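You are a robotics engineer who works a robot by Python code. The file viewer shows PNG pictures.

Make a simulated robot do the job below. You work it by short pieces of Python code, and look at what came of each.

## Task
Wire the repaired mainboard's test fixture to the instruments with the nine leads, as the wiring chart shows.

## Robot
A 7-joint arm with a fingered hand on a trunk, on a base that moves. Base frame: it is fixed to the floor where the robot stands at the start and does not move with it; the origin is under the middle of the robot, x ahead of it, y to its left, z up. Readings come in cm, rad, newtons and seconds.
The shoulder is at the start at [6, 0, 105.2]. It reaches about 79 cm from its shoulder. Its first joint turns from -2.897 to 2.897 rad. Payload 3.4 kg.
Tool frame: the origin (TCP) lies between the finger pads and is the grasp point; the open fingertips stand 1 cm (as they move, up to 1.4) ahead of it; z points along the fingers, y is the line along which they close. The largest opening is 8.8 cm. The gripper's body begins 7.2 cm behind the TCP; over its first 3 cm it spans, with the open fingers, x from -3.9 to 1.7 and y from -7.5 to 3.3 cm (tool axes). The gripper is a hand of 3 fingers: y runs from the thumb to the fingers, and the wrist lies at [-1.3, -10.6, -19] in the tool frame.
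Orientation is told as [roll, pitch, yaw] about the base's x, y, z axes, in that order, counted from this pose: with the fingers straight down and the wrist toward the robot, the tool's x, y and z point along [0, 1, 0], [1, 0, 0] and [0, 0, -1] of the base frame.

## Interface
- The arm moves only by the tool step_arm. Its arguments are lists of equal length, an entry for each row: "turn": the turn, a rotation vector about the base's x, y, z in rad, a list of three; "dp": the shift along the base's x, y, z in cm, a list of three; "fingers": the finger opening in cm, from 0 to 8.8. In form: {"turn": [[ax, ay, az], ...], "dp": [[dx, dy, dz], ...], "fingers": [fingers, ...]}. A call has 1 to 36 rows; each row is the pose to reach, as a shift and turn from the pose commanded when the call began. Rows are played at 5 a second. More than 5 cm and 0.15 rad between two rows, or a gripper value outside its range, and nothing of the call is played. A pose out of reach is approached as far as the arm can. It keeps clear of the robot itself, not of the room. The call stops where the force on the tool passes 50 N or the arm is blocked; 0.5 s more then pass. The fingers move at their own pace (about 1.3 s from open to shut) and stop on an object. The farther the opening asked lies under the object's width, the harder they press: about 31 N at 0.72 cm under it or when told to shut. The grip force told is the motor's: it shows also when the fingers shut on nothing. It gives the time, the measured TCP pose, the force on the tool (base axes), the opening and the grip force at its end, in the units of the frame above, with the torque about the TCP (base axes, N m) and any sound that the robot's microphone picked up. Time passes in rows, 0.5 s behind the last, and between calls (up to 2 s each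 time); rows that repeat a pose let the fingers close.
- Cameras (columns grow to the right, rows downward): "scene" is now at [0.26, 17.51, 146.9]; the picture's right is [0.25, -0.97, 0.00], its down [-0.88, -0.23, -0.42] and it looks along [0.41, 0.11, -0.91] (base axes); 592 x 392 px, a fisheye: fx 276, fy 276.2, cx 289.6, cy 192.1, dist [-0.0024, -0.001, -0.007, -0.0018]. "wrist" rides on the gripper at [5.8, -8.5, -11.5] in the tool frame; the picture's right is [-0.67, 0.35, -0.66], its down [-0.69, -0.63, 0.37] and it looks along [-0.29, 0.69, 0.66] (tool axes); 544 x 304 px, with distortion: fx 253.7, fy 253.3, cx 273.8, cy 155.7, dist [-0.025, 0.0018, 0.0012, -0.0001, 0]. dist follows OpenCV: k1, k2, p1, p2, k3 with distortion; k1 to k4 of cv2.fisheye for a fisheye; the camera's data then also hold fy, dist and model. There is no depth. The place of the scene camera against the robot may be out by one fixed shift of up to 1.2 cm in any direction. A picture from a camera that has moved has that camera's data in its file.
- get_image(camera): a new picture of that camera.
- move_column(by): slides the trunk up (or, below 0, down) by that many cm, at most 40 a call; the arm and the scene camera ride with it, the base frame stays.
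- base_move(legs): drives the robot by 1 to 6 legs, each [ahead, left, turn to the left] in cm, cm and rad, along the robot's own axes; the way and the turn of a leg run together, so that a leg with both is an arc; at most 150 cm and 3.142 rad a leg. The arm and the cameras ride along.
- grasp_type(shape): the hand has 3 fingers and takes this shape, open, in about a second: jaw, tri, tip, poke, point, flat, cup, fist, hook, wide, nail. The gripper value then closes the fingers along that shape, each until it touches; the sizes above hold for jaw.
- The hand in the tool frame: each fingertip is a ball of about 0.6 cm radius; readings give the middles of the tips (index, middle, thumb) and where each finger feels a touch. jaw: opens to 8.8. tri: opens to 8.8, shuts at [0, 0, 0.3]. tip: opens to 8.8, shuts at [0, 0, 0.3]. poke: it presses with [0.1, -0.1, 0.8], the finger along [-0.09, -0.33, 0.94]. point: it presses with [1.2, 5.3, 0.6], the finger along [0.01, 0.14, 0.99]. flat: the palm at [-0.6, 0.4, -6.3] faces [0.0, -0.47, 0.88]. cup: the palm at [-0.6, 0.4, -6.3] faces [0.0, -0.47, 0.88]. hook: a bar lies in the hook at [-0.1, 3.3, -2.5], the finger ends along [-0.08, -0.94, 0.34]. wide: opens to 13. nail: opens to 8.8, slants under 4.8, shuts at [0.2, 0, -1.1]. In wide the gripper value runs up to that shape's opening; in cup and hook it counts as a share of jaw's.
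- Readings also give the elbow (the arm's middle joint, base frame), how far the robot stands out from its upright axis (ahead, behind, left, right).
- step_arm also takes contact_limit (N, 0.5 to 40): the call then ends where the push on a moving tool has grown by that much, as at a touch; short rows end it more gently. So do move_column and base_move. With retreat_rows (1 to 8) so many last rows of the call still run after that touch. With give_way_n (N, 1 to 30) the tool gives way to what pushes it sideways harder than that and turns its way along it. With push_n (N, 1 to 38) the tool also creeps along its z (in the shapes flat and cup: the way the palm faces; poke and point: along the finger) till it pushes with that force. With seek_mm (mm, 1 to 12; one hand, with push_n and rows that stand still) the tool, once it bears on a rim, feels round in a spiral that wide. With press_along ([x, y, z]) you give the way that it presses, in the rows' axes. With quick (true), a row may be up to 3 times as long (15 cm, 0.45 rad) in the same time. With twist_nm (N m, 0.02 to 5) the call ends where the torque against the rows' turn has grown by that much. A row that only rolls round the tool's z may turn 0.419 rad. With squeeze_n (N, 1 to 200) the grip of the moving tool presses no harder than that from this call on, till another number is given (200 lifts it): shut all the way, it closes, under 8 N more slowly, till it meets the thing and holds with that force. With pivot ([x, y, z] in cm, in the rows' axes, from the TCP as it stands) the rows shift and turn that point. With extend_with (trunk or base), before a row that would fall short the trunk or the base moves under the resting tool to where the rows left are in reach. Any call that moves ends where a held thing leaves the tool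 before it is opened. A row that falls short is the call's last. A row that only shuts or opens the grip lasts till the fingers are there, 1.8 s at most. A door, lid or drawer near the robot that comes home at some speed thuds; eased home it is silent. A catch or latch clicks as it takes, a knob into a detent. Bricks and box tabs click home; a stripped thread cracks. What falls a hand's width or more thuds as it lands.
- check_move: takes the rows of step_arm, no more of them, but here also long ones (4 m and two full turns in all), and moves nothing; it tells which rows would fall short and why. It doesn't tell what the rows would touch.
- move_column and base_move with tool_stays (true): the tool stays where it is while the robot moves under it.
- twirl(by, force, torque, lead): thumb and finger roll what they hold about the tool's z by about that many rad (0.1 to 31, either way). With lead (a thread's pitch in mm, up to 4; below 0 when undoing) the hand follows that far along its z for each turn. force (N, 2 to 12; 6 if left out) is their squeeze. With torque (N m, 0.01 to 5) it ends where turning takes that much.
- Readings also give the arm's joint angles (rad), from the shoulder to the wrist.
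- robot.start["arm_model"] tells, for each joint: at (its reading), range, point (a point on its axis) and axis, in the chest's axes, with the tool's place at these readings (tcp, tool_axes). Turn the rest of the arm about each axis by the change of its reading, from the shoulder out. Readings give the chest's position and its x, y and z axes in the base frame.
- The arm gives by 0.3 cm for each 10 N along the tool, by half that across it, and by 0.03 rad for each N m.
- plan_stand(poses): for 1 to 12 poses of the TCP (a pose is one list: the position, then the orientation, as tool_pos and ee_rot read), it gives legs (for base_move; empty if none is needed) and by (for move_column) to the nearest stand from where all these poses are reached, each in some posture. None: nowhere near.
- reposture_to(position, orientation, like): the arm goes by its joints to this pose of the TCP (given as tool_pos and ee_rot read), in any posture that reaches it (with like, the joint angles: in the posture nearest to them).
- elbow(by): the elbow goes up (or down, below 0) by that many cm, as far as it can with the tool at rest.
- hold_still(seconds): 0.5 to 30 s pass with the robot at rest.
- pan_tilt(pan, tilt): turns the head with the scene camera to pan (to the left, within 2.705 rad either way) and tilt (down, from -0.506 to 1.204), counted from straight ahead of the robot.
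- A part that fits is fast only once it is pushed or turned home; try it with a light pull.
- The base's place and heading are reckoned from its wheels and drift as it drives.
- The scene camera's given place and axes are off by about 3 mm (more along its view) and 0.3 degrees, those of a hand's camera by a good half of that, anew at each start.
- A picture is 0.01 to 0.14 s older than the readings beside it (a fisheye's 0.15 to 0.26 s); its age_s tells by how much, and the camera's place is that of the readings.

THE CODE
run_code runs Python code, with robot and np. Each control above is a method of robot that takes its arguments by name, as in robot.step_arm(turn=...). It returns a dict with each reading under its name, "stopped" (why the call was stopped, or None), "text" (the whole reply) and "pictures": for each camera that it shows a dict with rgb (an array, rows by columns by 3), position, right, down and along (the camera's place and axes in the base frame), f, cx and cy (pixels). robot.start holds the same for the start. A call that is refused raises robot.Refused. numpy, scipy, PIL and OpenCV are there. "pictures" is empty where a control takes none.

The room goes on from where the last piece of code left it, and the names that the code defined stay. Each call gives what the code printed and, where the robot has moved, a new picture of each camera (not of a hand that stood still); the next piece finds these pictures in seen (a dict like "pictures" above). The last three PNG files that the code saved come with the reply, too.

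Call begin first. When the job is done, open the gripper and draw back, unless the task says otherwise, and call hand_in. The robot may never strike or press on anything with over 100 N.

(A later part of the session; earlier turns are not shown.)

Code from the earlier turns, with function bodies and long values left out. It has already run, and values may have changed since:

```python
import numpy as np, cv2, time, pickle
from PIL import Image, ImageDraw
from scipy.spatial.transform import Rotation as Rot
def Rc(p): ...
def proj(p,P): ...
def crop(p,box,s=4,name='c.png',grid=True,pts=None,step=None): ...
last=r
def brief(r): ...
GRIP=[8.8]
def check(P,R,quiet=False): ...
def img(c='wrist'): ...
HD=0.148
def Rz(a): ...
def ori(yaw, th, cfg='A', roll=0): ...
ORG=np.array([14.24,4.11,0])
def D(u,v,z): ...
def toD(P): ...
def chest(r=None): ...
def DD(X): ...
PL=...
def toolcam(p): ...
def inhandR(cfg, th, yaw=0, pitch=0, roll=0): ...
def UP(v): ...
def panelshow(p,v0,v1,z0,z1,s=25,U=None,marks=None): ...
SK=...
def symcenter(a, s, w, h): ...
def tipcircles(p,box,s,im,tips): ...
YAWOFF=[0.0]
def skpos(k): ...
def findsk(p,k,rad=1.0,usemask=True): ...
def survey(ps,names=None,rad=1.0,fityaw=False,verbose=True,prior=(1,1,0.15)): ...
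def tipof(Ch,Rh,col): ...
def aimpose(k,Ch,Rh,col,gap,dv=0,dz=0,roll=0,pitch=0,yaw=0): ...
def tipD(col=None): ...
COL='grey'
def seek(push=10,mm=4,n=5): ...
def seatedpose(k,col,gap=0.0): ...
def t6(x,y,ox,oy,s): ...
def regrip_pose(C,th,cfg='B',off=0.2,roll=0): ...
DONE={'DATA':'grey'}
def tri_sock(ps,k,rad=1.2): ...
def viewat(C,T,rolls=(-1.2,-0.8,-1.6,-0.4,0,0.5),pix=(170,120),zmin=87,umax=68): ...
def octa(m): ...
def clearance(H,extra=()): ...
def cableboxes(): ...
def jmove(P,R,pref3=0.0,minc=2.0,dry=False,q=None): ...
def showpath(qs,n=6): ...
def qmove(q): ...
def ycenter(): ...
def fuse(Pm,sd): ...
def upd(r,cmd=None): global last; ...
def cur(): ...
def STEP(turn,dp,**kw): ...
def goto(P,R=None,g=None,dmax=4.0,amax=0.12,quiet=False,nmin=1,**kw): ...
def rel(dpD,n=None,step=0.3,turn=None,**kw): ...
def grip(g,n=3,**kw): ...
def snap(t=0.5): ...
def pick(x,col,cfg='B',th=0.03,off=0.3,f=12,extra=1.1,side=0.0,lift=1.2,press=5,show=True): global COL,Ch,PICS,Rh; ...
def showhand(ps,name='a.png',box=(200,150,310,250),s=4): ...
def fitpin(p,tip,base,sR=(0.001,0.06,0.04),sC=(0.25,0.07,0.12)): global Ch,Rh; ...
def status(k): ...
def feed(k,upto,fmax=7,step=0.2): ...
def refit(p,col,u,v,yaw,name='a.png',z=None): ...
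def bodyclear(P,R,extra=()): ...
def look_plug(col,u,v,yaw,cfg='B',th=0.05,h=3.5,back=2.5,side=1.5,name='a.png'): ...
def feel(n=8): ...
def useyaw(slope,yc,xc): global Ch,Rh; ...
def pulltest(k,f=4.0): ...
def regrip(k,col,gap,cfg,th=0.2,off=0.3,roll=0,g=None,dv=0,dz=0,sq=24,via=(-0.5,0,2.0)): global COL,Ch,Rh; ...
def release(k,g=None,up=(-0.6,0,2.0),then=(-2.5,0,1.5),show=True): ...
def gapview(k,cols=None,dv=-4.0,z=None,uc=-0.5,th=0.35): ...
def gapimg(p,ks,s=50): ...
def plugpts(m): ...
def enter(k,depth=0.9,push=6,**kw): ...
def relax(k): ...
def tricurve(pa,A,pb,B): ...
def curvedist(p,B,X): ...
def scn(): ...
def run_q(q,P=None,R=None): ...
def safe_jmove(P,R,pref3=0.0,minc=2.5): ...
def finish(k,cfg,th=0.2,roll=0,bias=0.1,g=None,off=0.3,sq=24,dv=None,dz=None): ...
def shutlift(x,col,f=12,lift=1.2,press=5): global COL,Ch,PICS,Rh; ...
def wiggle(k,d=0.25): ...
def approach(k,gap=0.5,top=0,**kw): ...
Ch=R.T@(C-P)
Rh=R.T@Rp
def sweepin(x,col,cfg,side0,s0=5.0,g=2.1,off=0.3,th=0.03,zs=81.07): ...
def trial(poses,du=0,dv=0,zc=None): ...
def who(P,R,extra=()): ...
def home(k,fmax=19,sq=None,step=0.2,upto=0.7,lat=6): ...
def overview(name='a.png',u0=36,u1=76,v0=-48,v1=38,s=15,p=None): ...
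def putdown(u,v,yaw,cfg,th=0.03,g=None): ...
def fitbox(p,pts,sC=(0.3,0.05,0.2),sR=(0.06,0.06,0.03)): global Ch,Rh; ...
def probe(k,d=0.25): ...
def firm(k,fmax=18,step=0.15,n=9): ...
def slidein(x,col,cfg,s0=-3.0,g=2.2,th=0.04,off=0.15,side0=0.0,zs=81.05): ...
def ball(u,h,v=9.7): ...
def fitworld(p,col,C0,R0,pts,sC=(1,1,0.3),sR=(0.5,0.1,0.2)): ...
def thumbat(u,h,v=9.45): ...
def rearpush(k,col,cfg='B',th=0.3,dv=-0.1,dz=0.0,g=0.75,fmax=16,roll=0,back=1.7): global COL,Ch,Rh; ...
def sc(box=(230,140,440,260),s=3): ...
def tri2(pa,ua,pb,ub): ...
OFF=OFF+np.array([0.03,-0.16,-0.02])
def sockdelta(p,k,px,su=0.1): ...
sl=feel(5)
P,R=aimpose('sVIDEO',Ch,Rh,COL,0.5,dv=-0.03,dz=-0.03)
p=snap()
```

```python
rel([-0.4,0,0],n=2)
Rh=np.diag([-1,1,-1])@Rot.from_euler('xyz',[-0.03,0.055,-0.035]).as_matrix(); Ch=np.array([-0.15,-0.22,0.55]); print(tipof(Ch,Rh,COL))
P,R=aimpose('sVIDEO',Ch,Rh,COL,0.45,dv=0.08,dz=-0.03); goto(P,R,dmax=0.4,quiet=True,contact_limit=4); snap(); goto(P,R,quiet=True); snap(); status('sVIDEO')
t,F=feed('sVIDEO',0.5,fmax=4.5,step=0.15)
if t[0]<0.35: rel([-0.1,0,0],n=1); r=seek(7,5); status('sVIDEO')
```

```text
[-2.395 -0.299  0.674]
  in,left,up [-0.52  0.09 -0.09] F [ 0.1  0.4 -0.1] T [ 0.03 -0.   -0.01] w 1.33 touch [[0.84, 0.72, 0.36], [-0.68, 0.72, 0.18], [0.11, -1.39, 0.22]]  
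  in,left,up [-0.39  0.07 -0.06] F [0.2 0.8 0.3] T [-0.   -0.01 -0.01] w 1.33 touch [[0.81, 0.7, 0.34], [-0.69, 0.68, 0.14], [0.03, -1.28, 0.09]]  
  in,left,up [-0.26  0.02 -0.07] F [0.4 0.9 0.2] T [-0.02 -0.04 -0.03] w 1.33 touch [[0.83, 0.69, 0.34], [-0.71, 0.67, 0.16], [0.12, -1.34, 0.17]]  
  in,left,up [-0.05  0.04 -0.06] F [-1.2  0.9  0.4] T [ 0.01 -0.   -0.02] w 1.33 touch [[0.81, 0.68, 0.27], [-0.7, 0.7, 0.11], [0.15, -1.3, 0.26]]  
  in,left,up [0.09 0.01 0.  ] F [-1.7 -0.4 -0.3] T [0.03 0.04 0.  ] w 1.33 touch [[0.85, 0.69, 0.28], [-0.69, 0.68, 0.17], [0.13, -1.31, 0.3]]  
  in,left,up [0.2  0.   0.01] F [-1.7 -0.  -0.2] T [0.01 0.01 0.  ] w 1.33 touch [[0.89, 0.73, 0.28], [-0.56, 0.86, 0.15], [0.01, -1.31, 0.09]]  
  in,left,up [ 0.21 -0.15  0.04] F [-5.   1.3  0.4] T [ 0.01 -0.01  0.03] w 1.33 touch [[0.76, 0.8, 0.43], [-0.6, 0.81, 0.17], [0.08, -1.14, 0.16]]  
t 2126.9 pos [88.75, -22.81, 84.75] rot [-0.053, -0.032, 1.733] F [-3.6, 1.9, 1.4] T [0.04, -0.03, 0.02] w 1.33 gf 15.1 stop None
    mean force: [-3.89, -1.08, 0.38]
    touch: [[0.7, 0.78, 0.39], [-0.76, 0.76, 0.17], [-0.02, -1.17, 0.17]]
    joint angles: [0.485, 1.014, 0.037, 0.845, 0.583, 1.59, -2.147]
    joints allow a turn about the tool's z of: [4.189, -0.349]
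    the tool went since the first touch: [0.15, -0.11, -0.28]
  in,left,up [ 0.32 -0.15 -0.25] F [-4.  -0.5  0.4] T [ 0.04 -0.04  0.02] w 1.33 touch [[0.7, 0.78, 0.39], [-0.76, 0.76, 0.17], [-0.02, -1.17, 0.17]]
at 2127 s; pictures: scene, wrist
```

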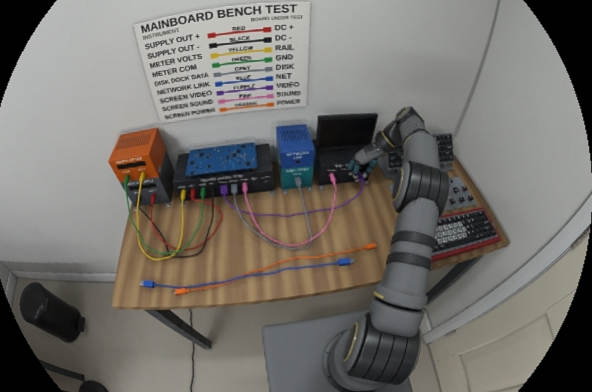

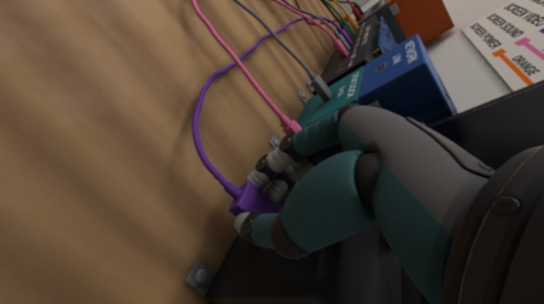

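```python
t,F=status('sVIDEO'); rel([0,0.0-t[1],-0.03-t[2]],n=2); status('sVIDEO'); probe('sVIDEO',0.22)
```

```text
in,left,up [ 0.32 -0.15 -0.25] F [-4.  -0.5  0.4] T [ 0.04 -0.04  0.02] w 1.33 touch [[0.7, 0.78, 0.39], [-0.76, 0.76, 0.17], [-0.02, -1.17, 0.17]]  
  in,left,up [ 0.36 -0.16 -0.13] F [-3.4  1.7  0.6] T [-0.02  0.   -0.01] w 1.32 touch [[0.67, 0.82, 0.35], [-0.68, 0.78, 0.2], [-0.02, -1.14, 0.19]]  
  in,left,up [ 0.31 -0.17 -0.12] F [-0.7  0.8 -1.1] T [ 0.02  0.01 -0.01] w 1.32 touch [[0.67, 0.81, 0.41], [-0.65, 0.73, 0.31], [0.04, -1.22, 0.23]]  
  in,left,up [ 0.32 -0.16  0.1 ] F [-2.3  1.4 -1.2] T [ 0.01 -0.    0.06] w 1.32 touch [[0.7, 0.76, 0.44], [-0.71, 0.87, 0.19], [0.0, -1.18, 0.12]]  
  in,left,up [ 0.34 -0.14 -0.28] F [-1.3  0.7  1.7] T [ 0.05 -0.04  0.01] w 1.38 touch [[0.64, 0.71, 0.43], [-0.69, 0.92, 0.24], [-0.01, -1.2, 0.2]]  
  in,left,up [ 0.32 -0.06 -0.17] F [-3.   2.  -0.4] T [ 0.   -0.04  0.01] w 1.37 touch [[0.69, 0.79, 0.44], [-0.69, 0.81, 0.29], [0.1, -1.22, 0.16]]  
  in,left,up [ 0.35  0.09 -0.12] F [-1.5 -0.2  0.4] T [-0.03 -0.01  0.01] w 1.37 touch [[0.74, 0.8, 0.4], [-0.76, 0.82, 0.16], [0.09, -1.16, 0.19]]  
  in,left,up [ 0.45 -0.25 -0.14] F [-3.   3.9  0.4] T [0.05 0.01 0.05] w 1.38 touch [[0.72, 0.83, 0.38], [-0.65, 0.95, 0.31], [0.02, -1.14, 0.22]]  
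  in,left,up [ 0.45 -0.02 -0.1 ] F [-1.1  0.4 -0.4] T [-0.02  0.01 -0.01] w 1.38 touch [[0.7, 0.78, 0.38], [-0.77, 0.8, 0.1], [0.11, -1.36, 0.22]]
at 2136 s; pictures: scene, wrist
```

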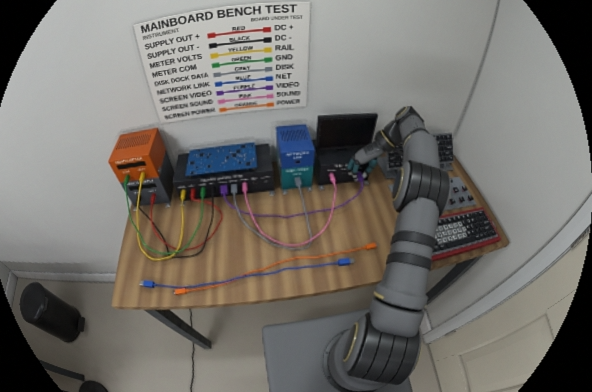

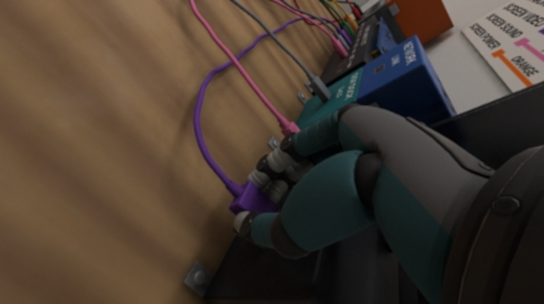

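```python
rel([0,0.06,0],n=1); ok=home('sVIDEO',fmax=21,sq=24,step=0.15,upto=0.7)
```

```text
in,left,up [ 0.45  0.02 -0.11] F [-0.4  0.3  0.6] T [-0.01 -0.02  0.03] w 1.04 touch [[0.75, 0.73, 0.39], [-0.66, 0.83, 0.25], [-0.01, -1.32, 0.21]]  
  in,left,up [ 0.54  0.09 -0.04] F [-3.3  4.4  0.9] T [-0.   -0.01  0.11] w 1.06 touch [[0.47, 0.93, 0.38], [-0.68, 0.69, 0.29], [0.34, -1.04, 0.23]]  
  in,left,up [ 0.53 -0.07 -0.03] F [-4.6  0.5  0. ] T [ 0.01 -0.01 -0.03] w 1.02 touch [[0.96, 0.64, 0.23], [-0.8, 0.83, 0.29], [0.15, -1.29, 0.22]]  
  in,left,up [ 0.61 -0.12  0.03] F [-8.   1.3  1.3] T [ 0.    0.01 -0.02] w 1.02 touch [[1.04, 0.74, 0.28], [-0.76, 0.8, 0.39], [0.2, -1.28, 0.16]]  
  in,left,up [ 0.74 -0.11 -0.08] F [-9.2  0.9  1. ] T [ 0.03  0.03 -0.01] w 1.02 touch [[1.03, 0.68, 0.29], [-0.84, 0.69, 0.27], [0.26, -1.29, 0.14]]  
  in,left,up [ 0.83 -0.14 -0.06] F [-9.5 -0.7  2.1] T [-0.01 -0.01 -0.08] w 0.97 touch [[1.31, 0.6, 0.36], [-0.83, 0.74, 0.31], [0.37, -1.39, 0.32]]  
  in,left,up [ 1.01  0.11 -0.05] F [-9.3  4.4  0.2] T [0.02 0.02 0.06] w 1.12 touch [[0.1, 0.74, 0.4], [-0.79, 0.64, 0.32], [0.24, -1.23, 0.15]]  
  in,left,up [ 1.09  0.22 -0.02] F [-9.2  1.6 -0.4] T [0.   0.02 0.  ] w 1.07 touch [[0.27, 0.76, 0.4], [-0.8, 0.72, 0.25], [0.27, -1.2, 0.19]]  
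  in,left,up [ 1.14  0.03 -0.07] F [-11.4  -2.3   0.5] T [-0.02 -0.01 -0.13] w 0.93 touch [[0.99, 0.5, 0.27], [-0.74, 0.75, 0.3], [0.0, -1.32, 0.26]] snap 
SNAP grip 23.6
at 2144 s; pictures: scene, wrist
```

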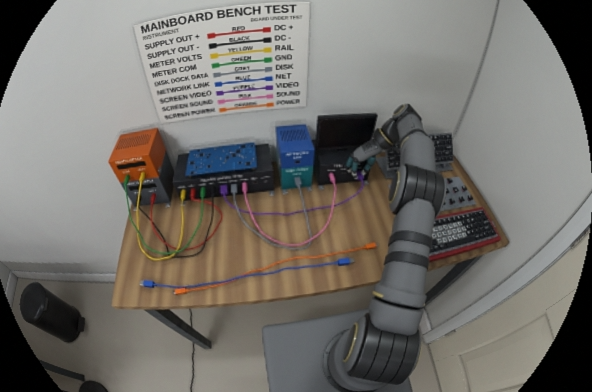

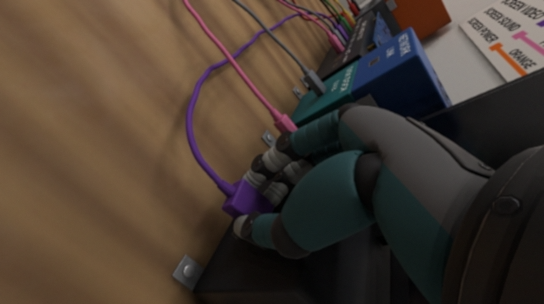

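```python
firm('sVIDEO',fmax=15,n=3); pulltest('sVIDEO'); p=release('sVIDEO',g=2.8,up=(-0.6,0,2.0),then=(-2.0,1.0,1.2),show=False)
rel([-7,0,6],step=2,contact_limit=5)
P,R=gapview('sVIDEO',dv=-0.5,uc=-0.9,z=90.5); print(who(P,R))
safe_jmove(P+Rz(HD)@np.array([-7,0,3]),R); goto(P,R,quiet=True,dmax=1.5,contact_limit=4); p=snap()
Image.fromarray(gapimg(p,['sSOUND','sPOWER','sVIDEO'],s=70)).save('a.png')
```

```text
in,left,up [ 1.17 -0.04 -0.09] F [-16.2  -0.2  -0.2] T [ 0.03  0.02 -0.04] w 1.07 touch [[0.6, 0.61, 0.41], [-0.84, 0.79, 0.35], [-0.12, -1.37, 0.22]]  
  in,left,up [ 1.02 -0.13 -0.06] F [ 4.5 -3.7 -0.4] T [-0.06 -0.03 -0.11] w 1.07 touch [[0.63, 0.6, 0.32], [-0.84, 0.64, 0.31], [-0.34, -1.34, 0.22]]  
  in,left,up [ 1.08 -0.12 -0.07] F [ 0.3 -0.2 -0.2] T [-0.04 -0.04 -0.03] w 2.59 touch None  
[(3.0, 5, [5.8, -8.5, -11.5], [70.9, -29.7, 103.3], 2.0), (5.2, 8, [1.7, 3.3, -7.2], [68.6, -41.5, 97.8], 0.5), (6.4, 8, [-3.9, 3.3, -7.2], [63.3, -41.5, 95.9], 0.5)]
  at [ 62.4 -38.2  93.5] [0.024, 0.059, -0.08, 2.051, -0.878, 0.831, 2.129]
at 2170 s; pictures: scene, wrist, a.png
```

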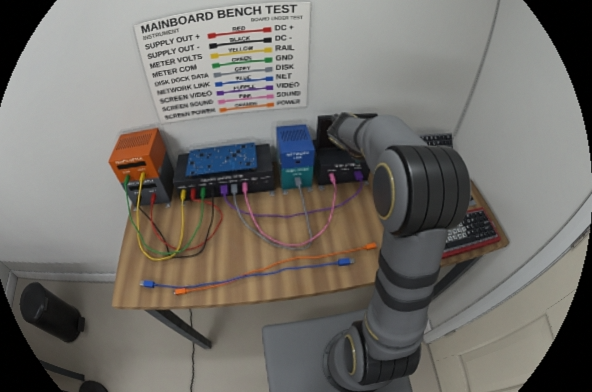

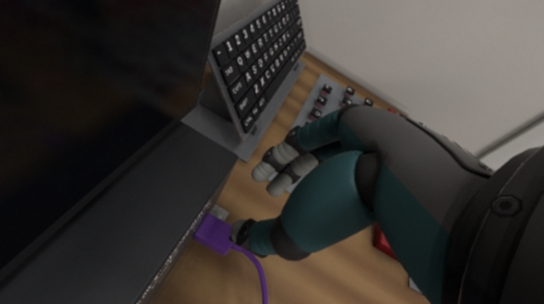

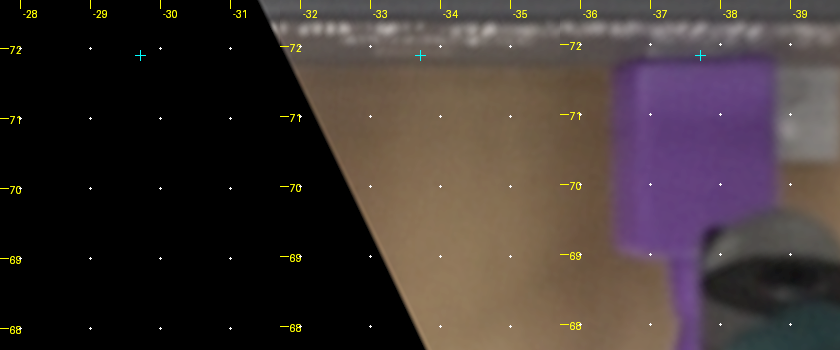

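```python
rel([-8,3,7],step=2,contact_limit=5)
R=ori(-1.6,0.08,'A')
ps=[(D(45.8,-26.3,81),R),(D(44,-27,85),R),(D(49,-34.5,81),R),(D(47,-35,85),R),regrip_pose(seatedpose('LINK','blue')[0],0.08,'A',0.3,0),(D(46.5,20,81),ori(1.4,0.08,'B'))]
for zc in (98,79,75,71): print(zc,trial(ps,0,0,zc))
for du in (-4,): 
    for zc in (98,85,79): print(du,zc,trial(ps,du,0,zc))
for th in (0.08,0.15,0.2): print(th,who(*regrip_pose(seatedpose('LINK','blue')[0],th,'A',0.3,0))[:2])
```

```text
98 [None, None, None, None, (0.72, 1.28), (0.99, 0.85)]
79 [(0.07, 0.86), (0.17, 1.02), (0.21, 0.8), (0.3, 0.97), None, (0.72, 1.29)]
75 [(0.2, 0.98), (0.32, 1.13), (0.34, 0.92), (0.44, 1.08), None, (0.61, 1.39)]
71 [(0.35, 1.09), (0.49, 1.23), (0.48, 1.04), (0.6, 1.19), None, (0.5, 1.51)]
-4 98 [None, None, None, None, (0.63, 1.37), (1.07, 0.82)]
-4 85 [None, (0.06, 0.74), (0.16, 0.52), (0.21, 0.7), None, (0.9, 1.11)]
-4 79 [(0.16, 0.77), (0.25, 0.93), (0.31, 0.73), (0.39, 0.89), None, (0.75, 1.26)]
0.08 [(1.7, 5, [-3.9, -7.5, -7.2], [73.6, -27.1, 98.4], 0.5), (3.2, 3, [-3.9, 3.3, -7.2], [73.7, -16.3, 98.4], 0.5)]
0.15 [(2.3, 5, [-3.9, -7.5, -7.2], [73.0, -27.1, 98.6], 0.5), (3.4, 3, [-3.9, 3.3, -7.2], [73.1, -16.3, 98.6], 0.5)]
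0.2 [(2.7, 5, [-3.9, -7.5, -7.2], [72.6, -27.1, 98.7], 0.5), (3.5, 3, [-3.9, 3.3, -7.2], [72.7, -16.3, 98.7], 0.5)]
at 2175 s; pictures: scene, wrist
```

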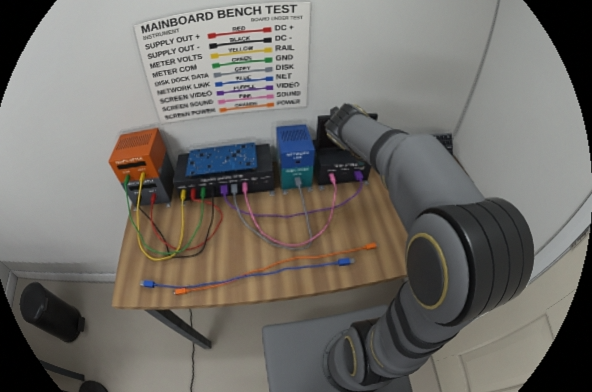

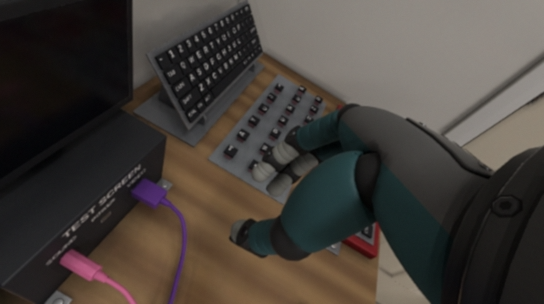

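```python
R=ori(-1.6,0.08,'A')
safe_jmove(D(54,-29,94),R)
r=upd(robot.move_column(by=-25,tool_stays=True)); print(toD(chest()[0]),r['stopped'],r['joint angles'],r['text'][:200])
c=check(D(44,-27,85),R,True)['text']; print(c[:200])
if 'every row' in c:
    goto(D(46,-27,90),R,g=2.4,contact_limit=5)
    x,p=look_plug('blue',45.8,-26.5,-1.6,'A',back=-0.5,side=2.0)
```

```text
at [ 54.  -29.   94.1] [0.157, -0.405, -0.033, 2.423, 0.054, 0.478, -0.23]
[ 15.569 -23.948  73.26 ] None [0.208, -0.342, 0.007, 1.552, 0.047, 1.285, -0.199] t: 2182.8
tool_pos: [71.94, -16.7, 93.9]
ee_rot: [-0.077, 0.002, 0.118]
contact_force: [-0.2, 1.0, 1.1]
ft_torque: [-0.03, -0.02, -0.02]
gripper_width: 2.59
gripper_force: 0.1
shape: tri
fingertips: [
every row is in reach
fingertips at the last pose, as now bent (base frame): [[63.6, -15.1, 84.6], [63.8, -16.6, 84.8], [59.7, -16.3, 84.7]]
at [ 46.02 -27.03  90.01] q [-0.838, -0.833, -0.363, 1.925, -0.641, 1.443, 0.407] F [ 0.9 -0.2  0.2] w 2.44
clear 9.1
t 2190.2 pos [62.7, -15.51, 87.33] rot [-0.074, -0.006, 0.119] F [0.7, 0.0, -0.1] T [-0.01, 0.02, 0.02] w 2.44 gf 0.2 stop stopped in row 2: the arm was blocked (arm near the robot's body); the commanded pose is now the measured one
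    joint angles: [-0.831, -0.913, -0.342, 2.054, -0.66, 1.412, 0.461]
    joints allow a turn about the tool's z of: [0.0, -1.92]
    stops so far: 1
    stopped in row 2: the arm was blocked (arm near the robot's body); the commanded pose is now the measured one
Traceback (most recent call last):
  File "code249", line 7, in <module>
    x,p=look_plug('blue',45.8,-26.5,-1.6,'A',back=-0.5,side=2.0)
        ~~~~~~~~~^^^^^^^^^^^^^^^^^^^^^^^^^^^^^^^^^^^^^^^^^^^^^^^
  File "code68", line 10, in look_plug
    goto(P,R,dmax=3,quiet=True,contact_limit=5); p=snap()
    ~~~~^^^^^^^^^^^^^^^^^^^^^^^^^^^^^^^^^^^^^^^
  File "code56", line 33, in goto
    if r['stopped'] or np.linalg.norm(np.array(r['tool_pos'])-P)>0.7: brief(r); raise RuntimeError('goto: '+str(r['stopped']))
                                                                                ^^^^^^^^^^^^^^^^^^^^^^^^^^^^^^^^^^^^^^^^^^^^^^
RuntimeError: goto: stopped in row 2: the arm was blocked (arm near the robot's body); the commanded pose is now the measured one
at 2190 s; pictures: scene, wrist
```

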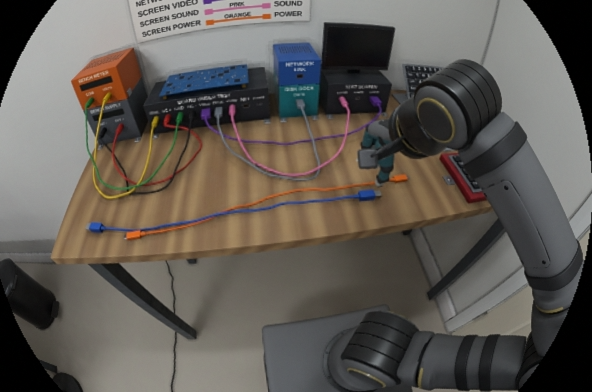

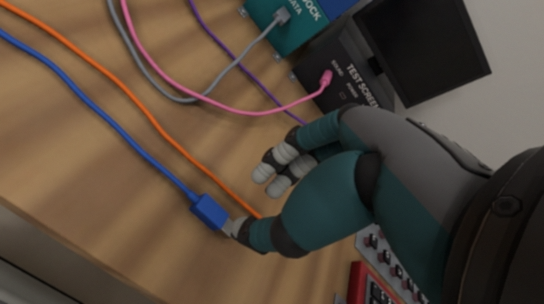

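```python
goto(D(53,-28,93),R,dmax=2)
r=upd(robot.move_column(by=13,tool_stays=True)); print(toD(chest()[0]),r['stopped'],r['joint angles'])
r=upd(robot.base_move(legs=[[-10,0,0]])); print(r['stopped'],toD(chest()[0]),toD(cur()[0]),r['joint angles'])
print(trial([(D(45.8,-26.3,81),R),(D(44,-27,85),R),(D(49,-34.5,81),R)]))
c=check(D(44,-27,85),R,True)['text']; print(c[:200])
if 'every row' in c: x,p=look_plug('blue',45.8,-26.5,-1.6,'A',back=-0.5,side=2.0)
```

```text
at [ 53.01 -28.11  93.04] q [-0.991, -0.581, -0.597, 1.62, -0.62, 1.405, 0.288] F [0.6 0.  0.2] w 2.44
[ 15.602 -23.862  86.   ] None [-0.887, -0.744, -0.63, 2.145, -0.749, 1.065, 0.447]
None [  5.364 -23.902  85.9  ] [ 43.086 -28.04   93.17 ] [-0.887, -0.744, -0.628, 2.143, -0.749, 1.066, 0.447]
[(0.17, 0.43), (0.21, 0.59), (0.35, 0.44)]
every row is in reach
fingertips at the last pose, as now bent (base frame): [[63.4, -15.3, 84.5], [63.6, -16.8, 84.7], [59.8, -16.5, 84.6]]
clear 9.1
fit [ 45.824 -26.731  -1.619] 0.003 [-0.855, -0.661, -0.719, 2.382, -0.827, 0.757, 0.588]
at 2200 s; pictures: scene, wrist, a.png
```

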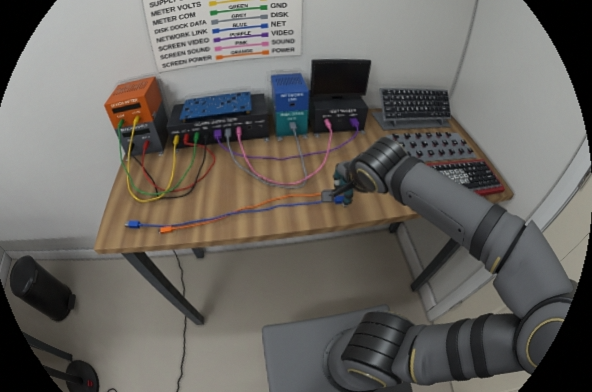

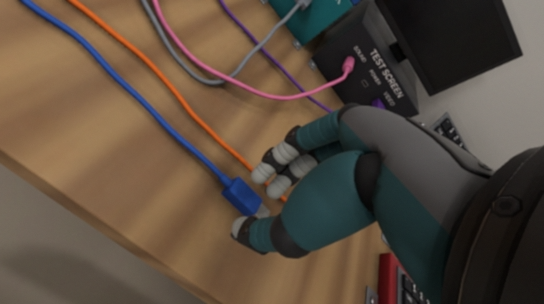

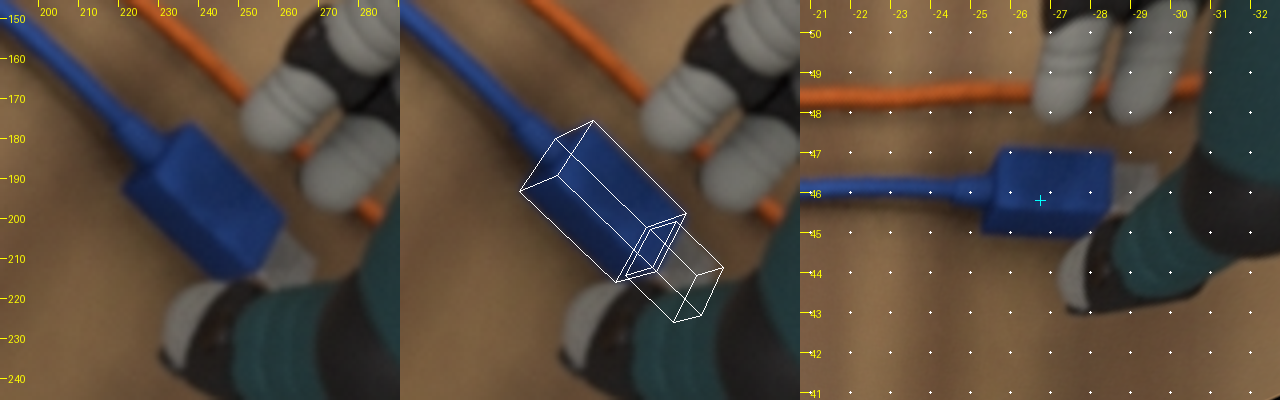

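```python
safe_jmove(D(46,-27,91),ori(-1.6,0.1,'A'))
pc=pick([45.85,-26.8,-1.6],'blue','A',th=0.1,f=15,extra=0.85,off=0.2)
```

```text
Traceback (most recent call last):
  File "code251", line 1, in <module>
    safe_jmove(D(46,-27,91),ori(-1.6,0.1,'A'))
    ~~~~~~~~~~^^^^^^^^^^^^^^^^^^^^^^^^^^^^^^^^
  File "code107", line 21, in safe_jmove
    raise RuntimeError('joint path too close %.1f'%c)
RuntimeError: joint path too close -0.7
at 2200 s; pictures: none, as the robot has not moved
```

```python
goto(D(46,-27,93),ori(-1.6,0.1,'A'),dmax=2)
try: safe_jmove(D(46,-27,92),ori(-1.6,0.1,'A'))
except RuntimeError as e: print(e)
pc=pick([45.85,-26.8,-1.6],'blue','A',th=0.1,f=15,extra=0.85,off=0.2)
```

```text
at [ 46.14 -26.86  93.12] q [-0.946, -0.599, -0.682, 2.058, -0.723, 1.011, 0.454] F [-0.5  0.7  0.1] w 2.44
  at [ 45.9 -27.   92. ] [0.044, -0.41, -0.028, 2.1, -0.086, 0.799, -0.047]
t 2206.8 pos [63.5, -15.46, 82.2] rot [-0.096, 0.0, 0.123] F [0.8, 0.8, 0.6] T [-0.01, -0.02, 0.0] w 2.31 gf 0.0 stop None
    joint angles: [0.059, -0.346, -0.01, 2.368, -0.113, 0.471, 0.003]
    joints allow a turn about the tool's z of: [2.618, -2.967]
    stops so far: 1
down: z 81.03 [[1.11, 1.78, 1.01], None, None] True
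pressed z 80.98 [-0.76, 0.02, 3.54] [[1.05, 1.73, 0.98], None, None]
shut w 1.05 14.9 [1.83, 0.32, 5.61] [[0.87, 0.99, 0.58], [-0.71, 0.82, 0.26], [0.03, -0.71, 0.18]] [[0.67, 1.18, 0.25], [-0.75, 1.22, 0.34], [0.02, -1.1, 0.24]]
by desk fit [-0.104 -0.19   0.388]
lifted w 0.87 15.1 [[0.78, 0.68, 0.39], [-0.69, 0.8, 0.27], [-0.02, -0.67, 0.33]] [[0.73, 1.05, 0.32], [-0.72, 1.12, 0.29], [-0.08, -1.09, 0.24]] None
at 2216 s; pictures: scene, wrist, a.png
```

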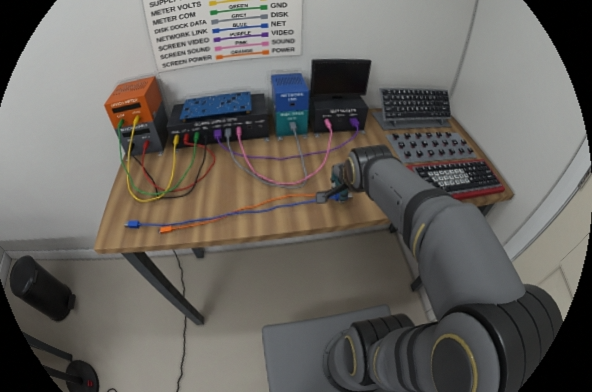

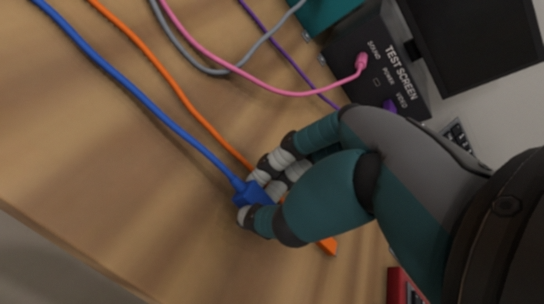

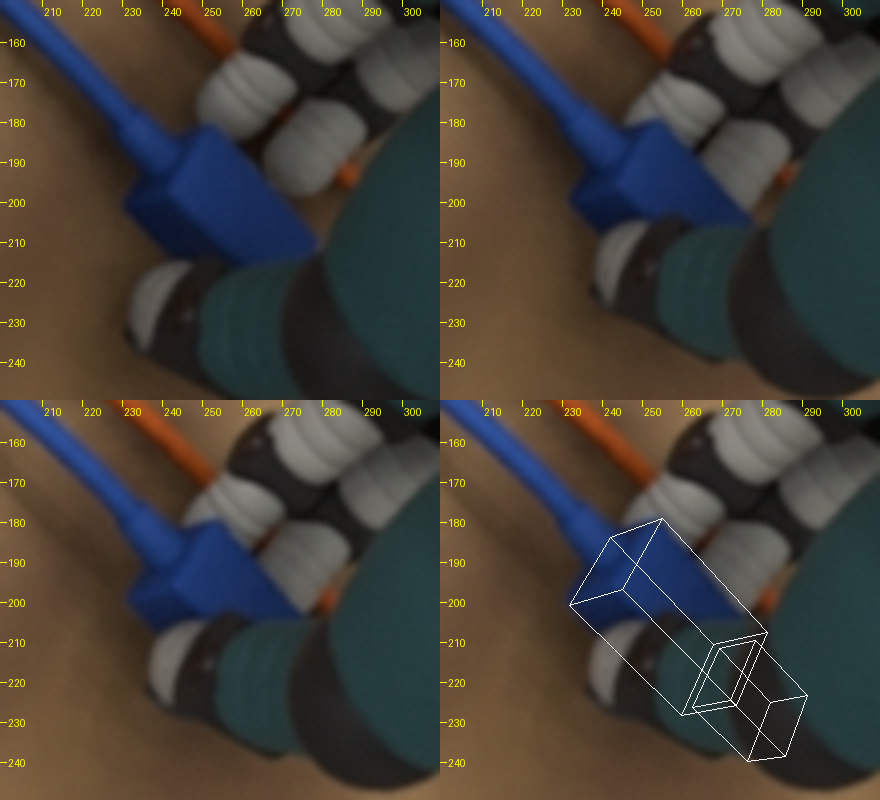

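```python
import inspect
print(SK); print(PL); print(OFF,YAWOFF,HD,ORG,DONE,COL,Ch,Rh,GRIP)
print(toD(cur()[0]),chest())
```

```text
{'RAIL': (13.33, 84.55), 'DC+': (10.33, 84.55), 'GND': (7.33, 84.55), 'DC-': (4.33, 84.55), 'VIDEO': (1.33, 84.55), 'DISK': (-1.67, 84.55), 'SOUND': (-4.67, 84.55), 'NET': (-7.67, 84.55), 'POWER': (-10.67, 84.55), 'DATA': (-19.7, 84.55), 'LINK': (-19.7, 90.72), 'sSOUND': (-29.7, 84.55), 'sPOWER': (-33.7, 84.55), 'sVIDEO': (-37.7, 84.55), 'OUT+': (22.8, 84.55), 'OUT-': (27.8, 84.55), 'VOLTS': (22.8, 93.25), 'COM': (27.8, 93.25)}
{'grey': {'W': 1.6, 'H': 0.8, 'TL': 1.0, 'TW': 1.2, 'TH': 0.45, 'hexa': False, 'L': 2.6}, 'purple': {'W': 1.95, 'H': 1.0, 'TL': 0.95, 'TW': 1.4, 'TH': 0.45, 'hexa': False, 'L': 2.6}, 'blue': {'W': 1.4, 'H': 1.2, 'TL': 1.4, 'TW': 1.15, 'TH': 0.8, 'hexa': False, 'L': 2.6}, 'orange': {'W': 1.25, 'H': 0.8, 'TL': 0.75, 'TW': 0.83, 'TH': 0.26, 'hexa': False, 'L': 2.6}, 'pink': {'W': 1.28, 'H': 1.12, 'TL': 1.4, 'TW': 0.35, 'TH': 0.35, 'hexa': True, 'L': 2.72}, 'red': {'W': 1.28, 'H': 1.12, 'TL': 1.6, 'TW': 0.4, 'TH': 0.4, 'hexa': True, 'L': 2.72}, 'black': {'W': 1.28, 'H': 1.12, 'TL': 1.6, 'TW': 0.4, 'TH': 0.4, 'hexa': True, 'L': 2.72}, 'yellow': {'W': 1.28, 'H': 1.12, 'TL': 1.6, 'TW': 0.4, 'TH': 0.4, 'hexa': True, 'L': 2.72}, 'green': {'W': 1.28, 'H': 1.12, 'TL': 1.6, 'TW': 0.4, 'TH': 0.4, 'hexa': True, 'L': 2.72}}
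[ 0.223 -0.005 -0.103] [0.002] 0.148 [14.24  4.11  0.  ] {'DATA': 'grey', 'OUT+': 'red', 'DC+': 'red', 'DC-': 'black', 'OUT-': 'black', 'RAIL': 'yellow', 'VOLTS': 'yellow', 'GND': 'green', 'COM': 'green', 'VIDEO': 'purple', 'DISK': 'grey', 'sSOUND': 'pink', 'SOUND': 'pink', 'sVIDEO': 'purple'} blue [-0.104  0.016  0.388] [[-0.996 -0.004 -0.094]
 [-0.004  1.     0.006]
 [ 0.094  0.006 -0.996]] [0.0]
[ 45.81  -26.568  82.106] (array([ 23.09, -18.72,  85.9 ]), array([[ 0.99 , -0.143, -0.001],
       [ 0.143,  0.99 ,  0.   ],
       [ 0.001, -0.001,  1.   ]]))
at 2216 s; pictures: none, as the robot has not moved
```

```python
p=snap(); showhand([p],'a.png'); overview('b.png'); print(last['text'])
Image.fromarray(img('scene')['rgb']).resize((1184,784)).save('c.png')
```

```text
t: 2216.3
tool_pos: [63.44, -15.42, 82.03]
ee_rot: [-0.096, 0.002, 0.122]
contact_force: [0.1, -0.5, 0.1]
mean force: [0.17, -0.23, 0.35]
ft_torque: [-0.01, 0.02, -0.01]
gripper_width: 0.87
gripper_force: 15.0
shape: tri
fingertips: [[0.73, 1.05, 0.32], [-0.72, 1.12, 0.29], [-0.08, -1.09, 0.24]]
touch: [[0.8, 0.79, 0.28], [-0.73, 0.83, 0.34], [0.0, -0.63, 0.27]]
joint angles: [0.059, -0.34, -0.01, 2.37, -0.113, 0.466, 0.003]
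elbow: [23.77, -18.24, 111.95]
trunk travel left (down, up): [-33.3, 25.7]
robot x, y, heading: [22.98, -19.03, 0.14]
stands out: [44.8, 26.4, 27.0, 26.8]
chest position: [23.09, -18.72, 85.9]
chest axes: [[0.9897, 0.143, 0.0007], [-0.143, 0.9897, -0.0005], [-0.0007, 0.0004, 1.0]]
head pan, tilt: [-0.152, 0.852]
stops so far: 1
at 2216 s; pictures: scene, wrist, a.png, b.png, c.png
```

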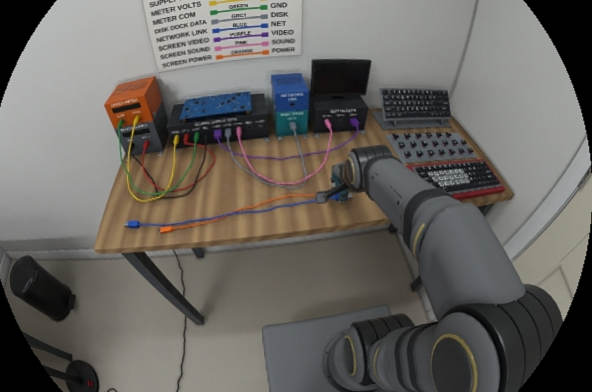

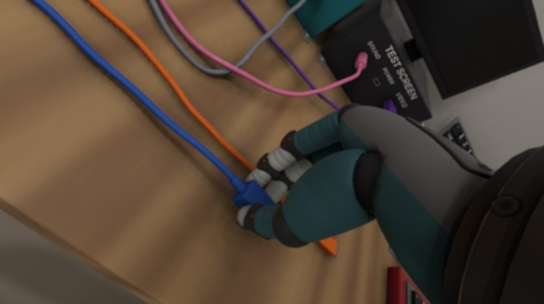

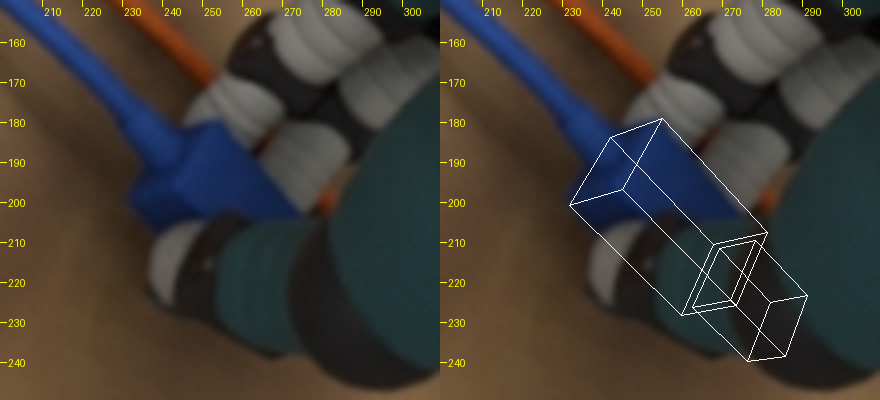

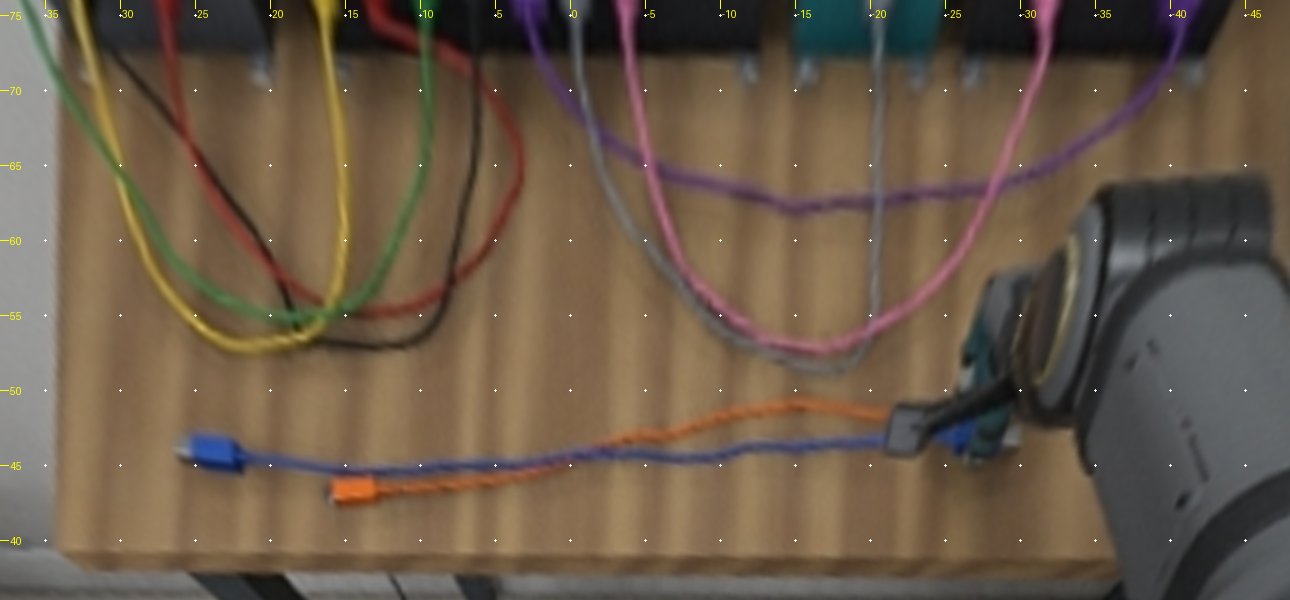

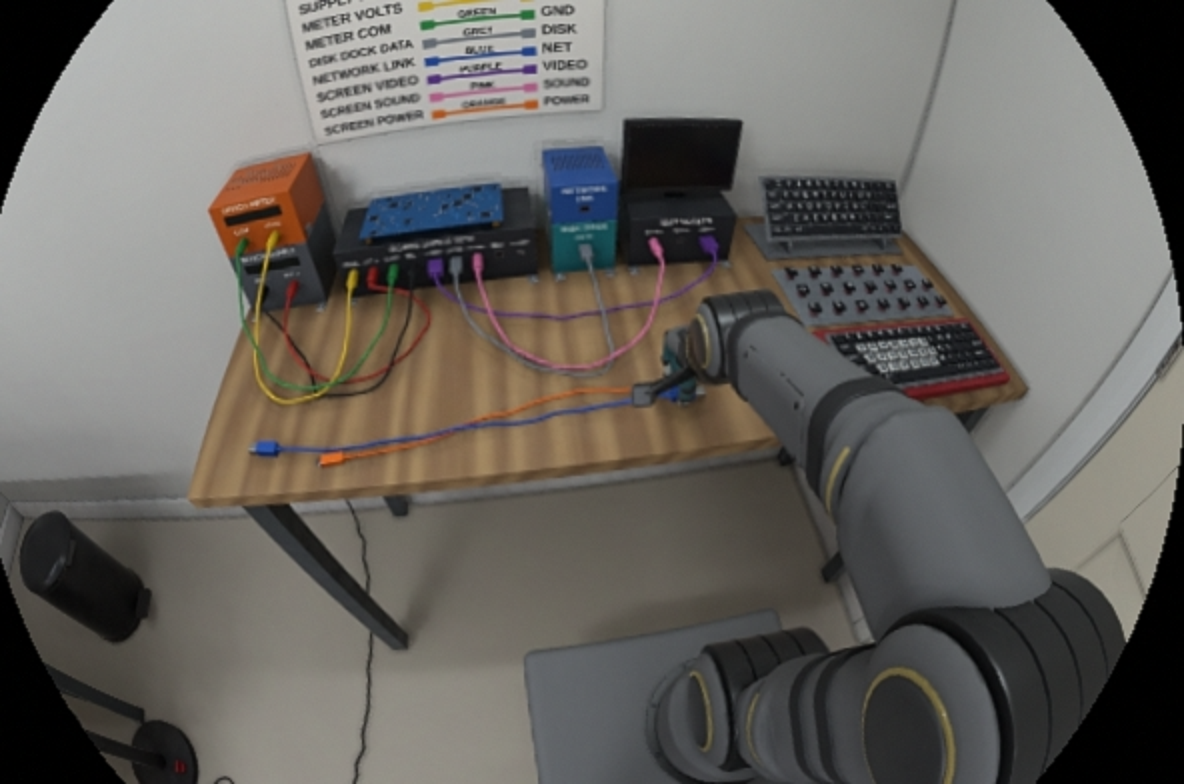

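```python
r=rel([1,0.5,5],step=0.8,contact_limit=5); print(last['gripper_width'],last.get('touch'))
r=upd(robot.move_column(by=6,tool_stays=True)); brief(r)
R=ori(-1.2,0.1,'A'); P=D(52,-24,91); print(check(P,R)['stopped'] if False else '')
check(P,R)
goto(P,R,dmax=1.5,amax=0.08); print(last['gripper_width'],last.get('touch'))
r=upd(robot.move_column(by=98-chest()[0][2],tool_stays=True)); brief(r)
print(toD(chest()[0]))
```

```text
0.88 [[0.63, 0.86, 0.38], [-0.66, 0.79, 0.32], [0.09, -0.64, 0.32]]
t 2220.3 pos [64.45, -14.96, 87.05] rot [-0.096, 0.003, 0.122] F [-0.3, 0.1, 0.0] T [0.05, -0.04, 0.04] w 0.88 gf 14.5 stop None
    touch: [[0.7, 0.8, 0.43], [-0.7, 0.78, 0.31], [0.15, -0.68, 0.29]]
    joint angles: [0.066, -0.286, 0.012, 2.353, -0.129, 0.431, 0.037]
    stops so far: 1

every row is in reach
fingertips at the last pose, as now bent (base frame): [[69.9, -10.8, 90.5], [70.5, -12.0, 90.7], [68.2, -12.4, 90.6]]
at [ 51.99 -23.92  90.93] q [-0.188, -0.122, -0.274, 2.063, 0.311, 0.593, -0.707] F [-0.8 -0.5  0.2] w 0.88
0.88 [[0.63, 0.85, 0.4], [-0.65, 0.84, 0.23], [0.07, -0.73, 0.31]]
t 2223.7 pos [69.2, -11.85, 90.85] rot [-0.099, -0.004, 0.516] F [1.2, -0.3, -0.3] T [0.03, -0.01, -0.02] w 0.87 gf 14.9 stop None
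    touch: [[0.75, 0.73, 0.42], [-0.68, 0.78, 0.32], [0.09, -0.7, 0.36]]
    joint angles: [-0.206, -0.019, -0.309, 2.187, 0.546, 0.401, -0.955]
    stops so far: 1
[  5.423 -23.982  98.33 ]
at 2224 s; pictures: scene, wrist
```

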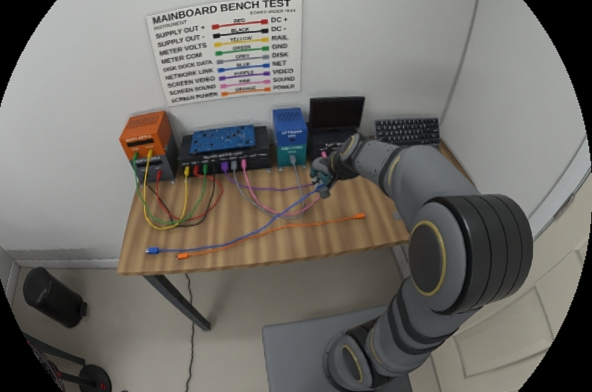

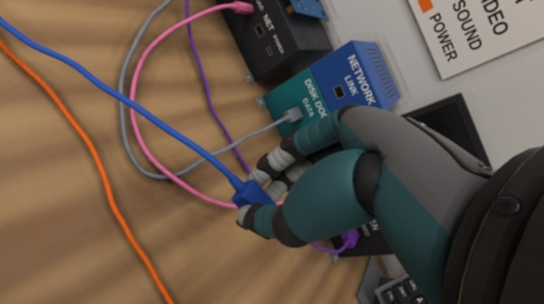

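```python
R=ori(-0.6,0.1,'A'); P=D(58,-21,92); check(P,R)
goto(P,R,dmax=1.2,amax=0.08); print(last['gripper_width'],last.get('touch'))
r=upd(robot.base_move(legs=[[10.0,0,0]],tool_stays=True)); brief(r)
print(toD(chest()[0]),last['robot x, y, heading'])
p=snap(); x=survey([p],names=['LINK','NET','POWER','sPOWER'])
for k in ('LINK',):
    P,R=aimpose(k,Ch,Rh,COL,2.5); check(P,R); print(bodyclear(P,R))
crop(p,(200,30,420,250),4,'a.png',pts=[proj(p,DD(skpos(k)))[0] for k in ('LINK','NET','POWER')])
```

```text
every row is in reach
fingertips at the last pose, as now bent (base frame): [[74.6, -6.8, 91.5], [75.8, -7.6, 91.8], [74.2, -9.2, 91.7]]
at [ 58.16 -21.12  91.99] q [-0.091, 0.319, -0.26, 1.731, 0.827, 0.883, -1.625] F [ 1.  -0.1  0.5] w 0.9
0.9 [[0.74, 0.77, 0.37], [-0.65, 0.8, 0.29], [0.03, -0.7, 0.2]]
t 2228.8 pos [74.91, -8.17, 91.93] rot [-0.101, 0.008, 1.118] F [0.4, 0.8, -0.6] T [-0.01, 0.0, 0.02] w 1.02 gf 14.8 stop None
    touch: [[0.8, 0.9, 0.29], [-0.74, 0.77, 0.29], [0.01, -0.7, 0.21]]
    joint angles: [-0.093, -0.04, -0.262, 2.164, 0.771, 0.803, -1.669]
    stops so far: 1
[ 15.609 -23.883  98.4  ] [33.33, -17.41, 0.146]
no sockets seen
every row is in reach
fingertips at the last pose, as now bent (base frame): [[82.1, -4.5, 90.5], [83.6, -4.4, 90.8], [83.1, -6.6, 90.8]]
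3.7308984920012556
at 2229 s; pictures: scene, wrist, a.png
```

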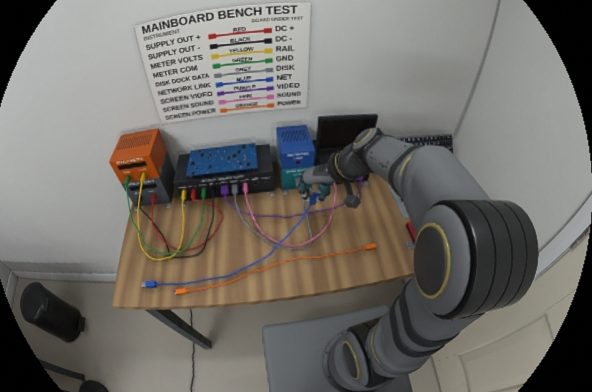

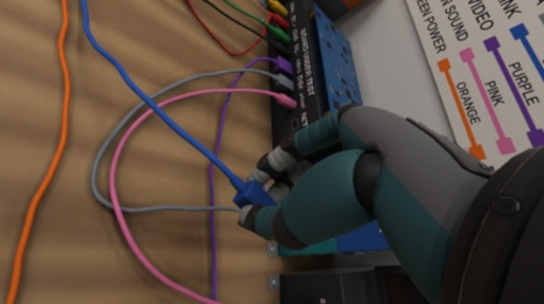

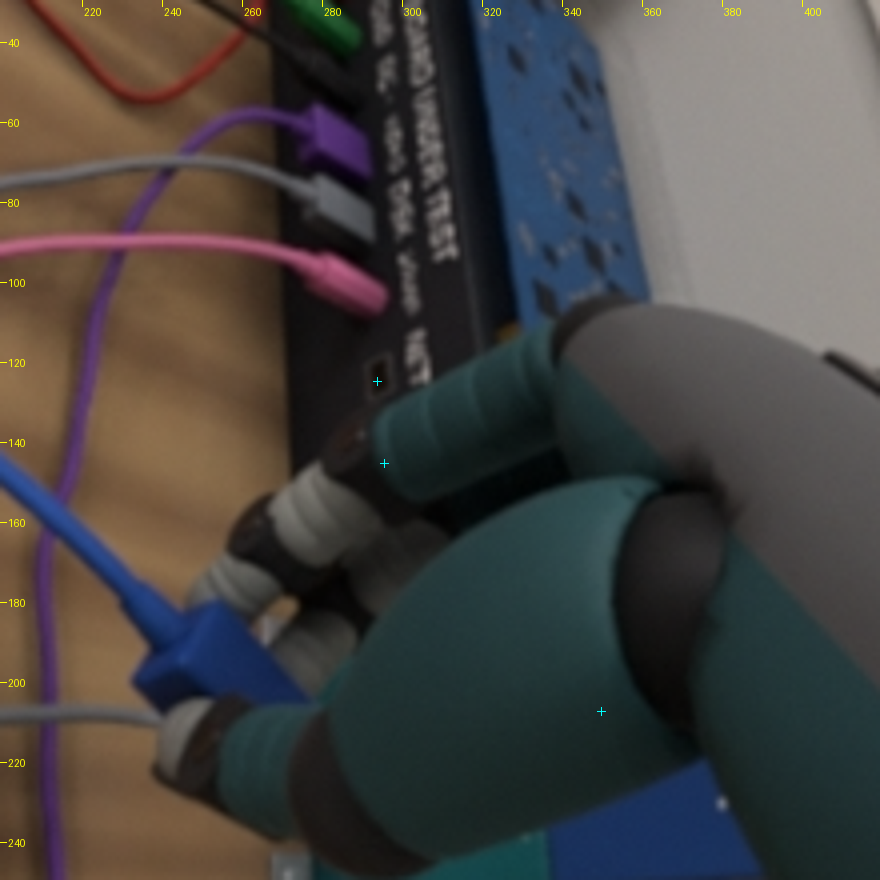

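```python
s=feel(6); print(last['gripper_width'],last['fingertips'],last['gripper_force'])
p2=snap(); showhand([PICS[-1],p2],'a.png',s=5)
```

```text
feel [[0.8, 0.8, 0.41], [-0.8, 0.8, 0.31], [0.02, -0.7, 0.18]] dy/dx 0.0 yc 0.05 gap 1.49
1.01 [[0.71, 1.24, 0.43], [-0.82, 1.12, 0.28], [0.07, -0.96, 0.21]] 15.3
at 2233 s; pictures: scene, wrist, a.png
```

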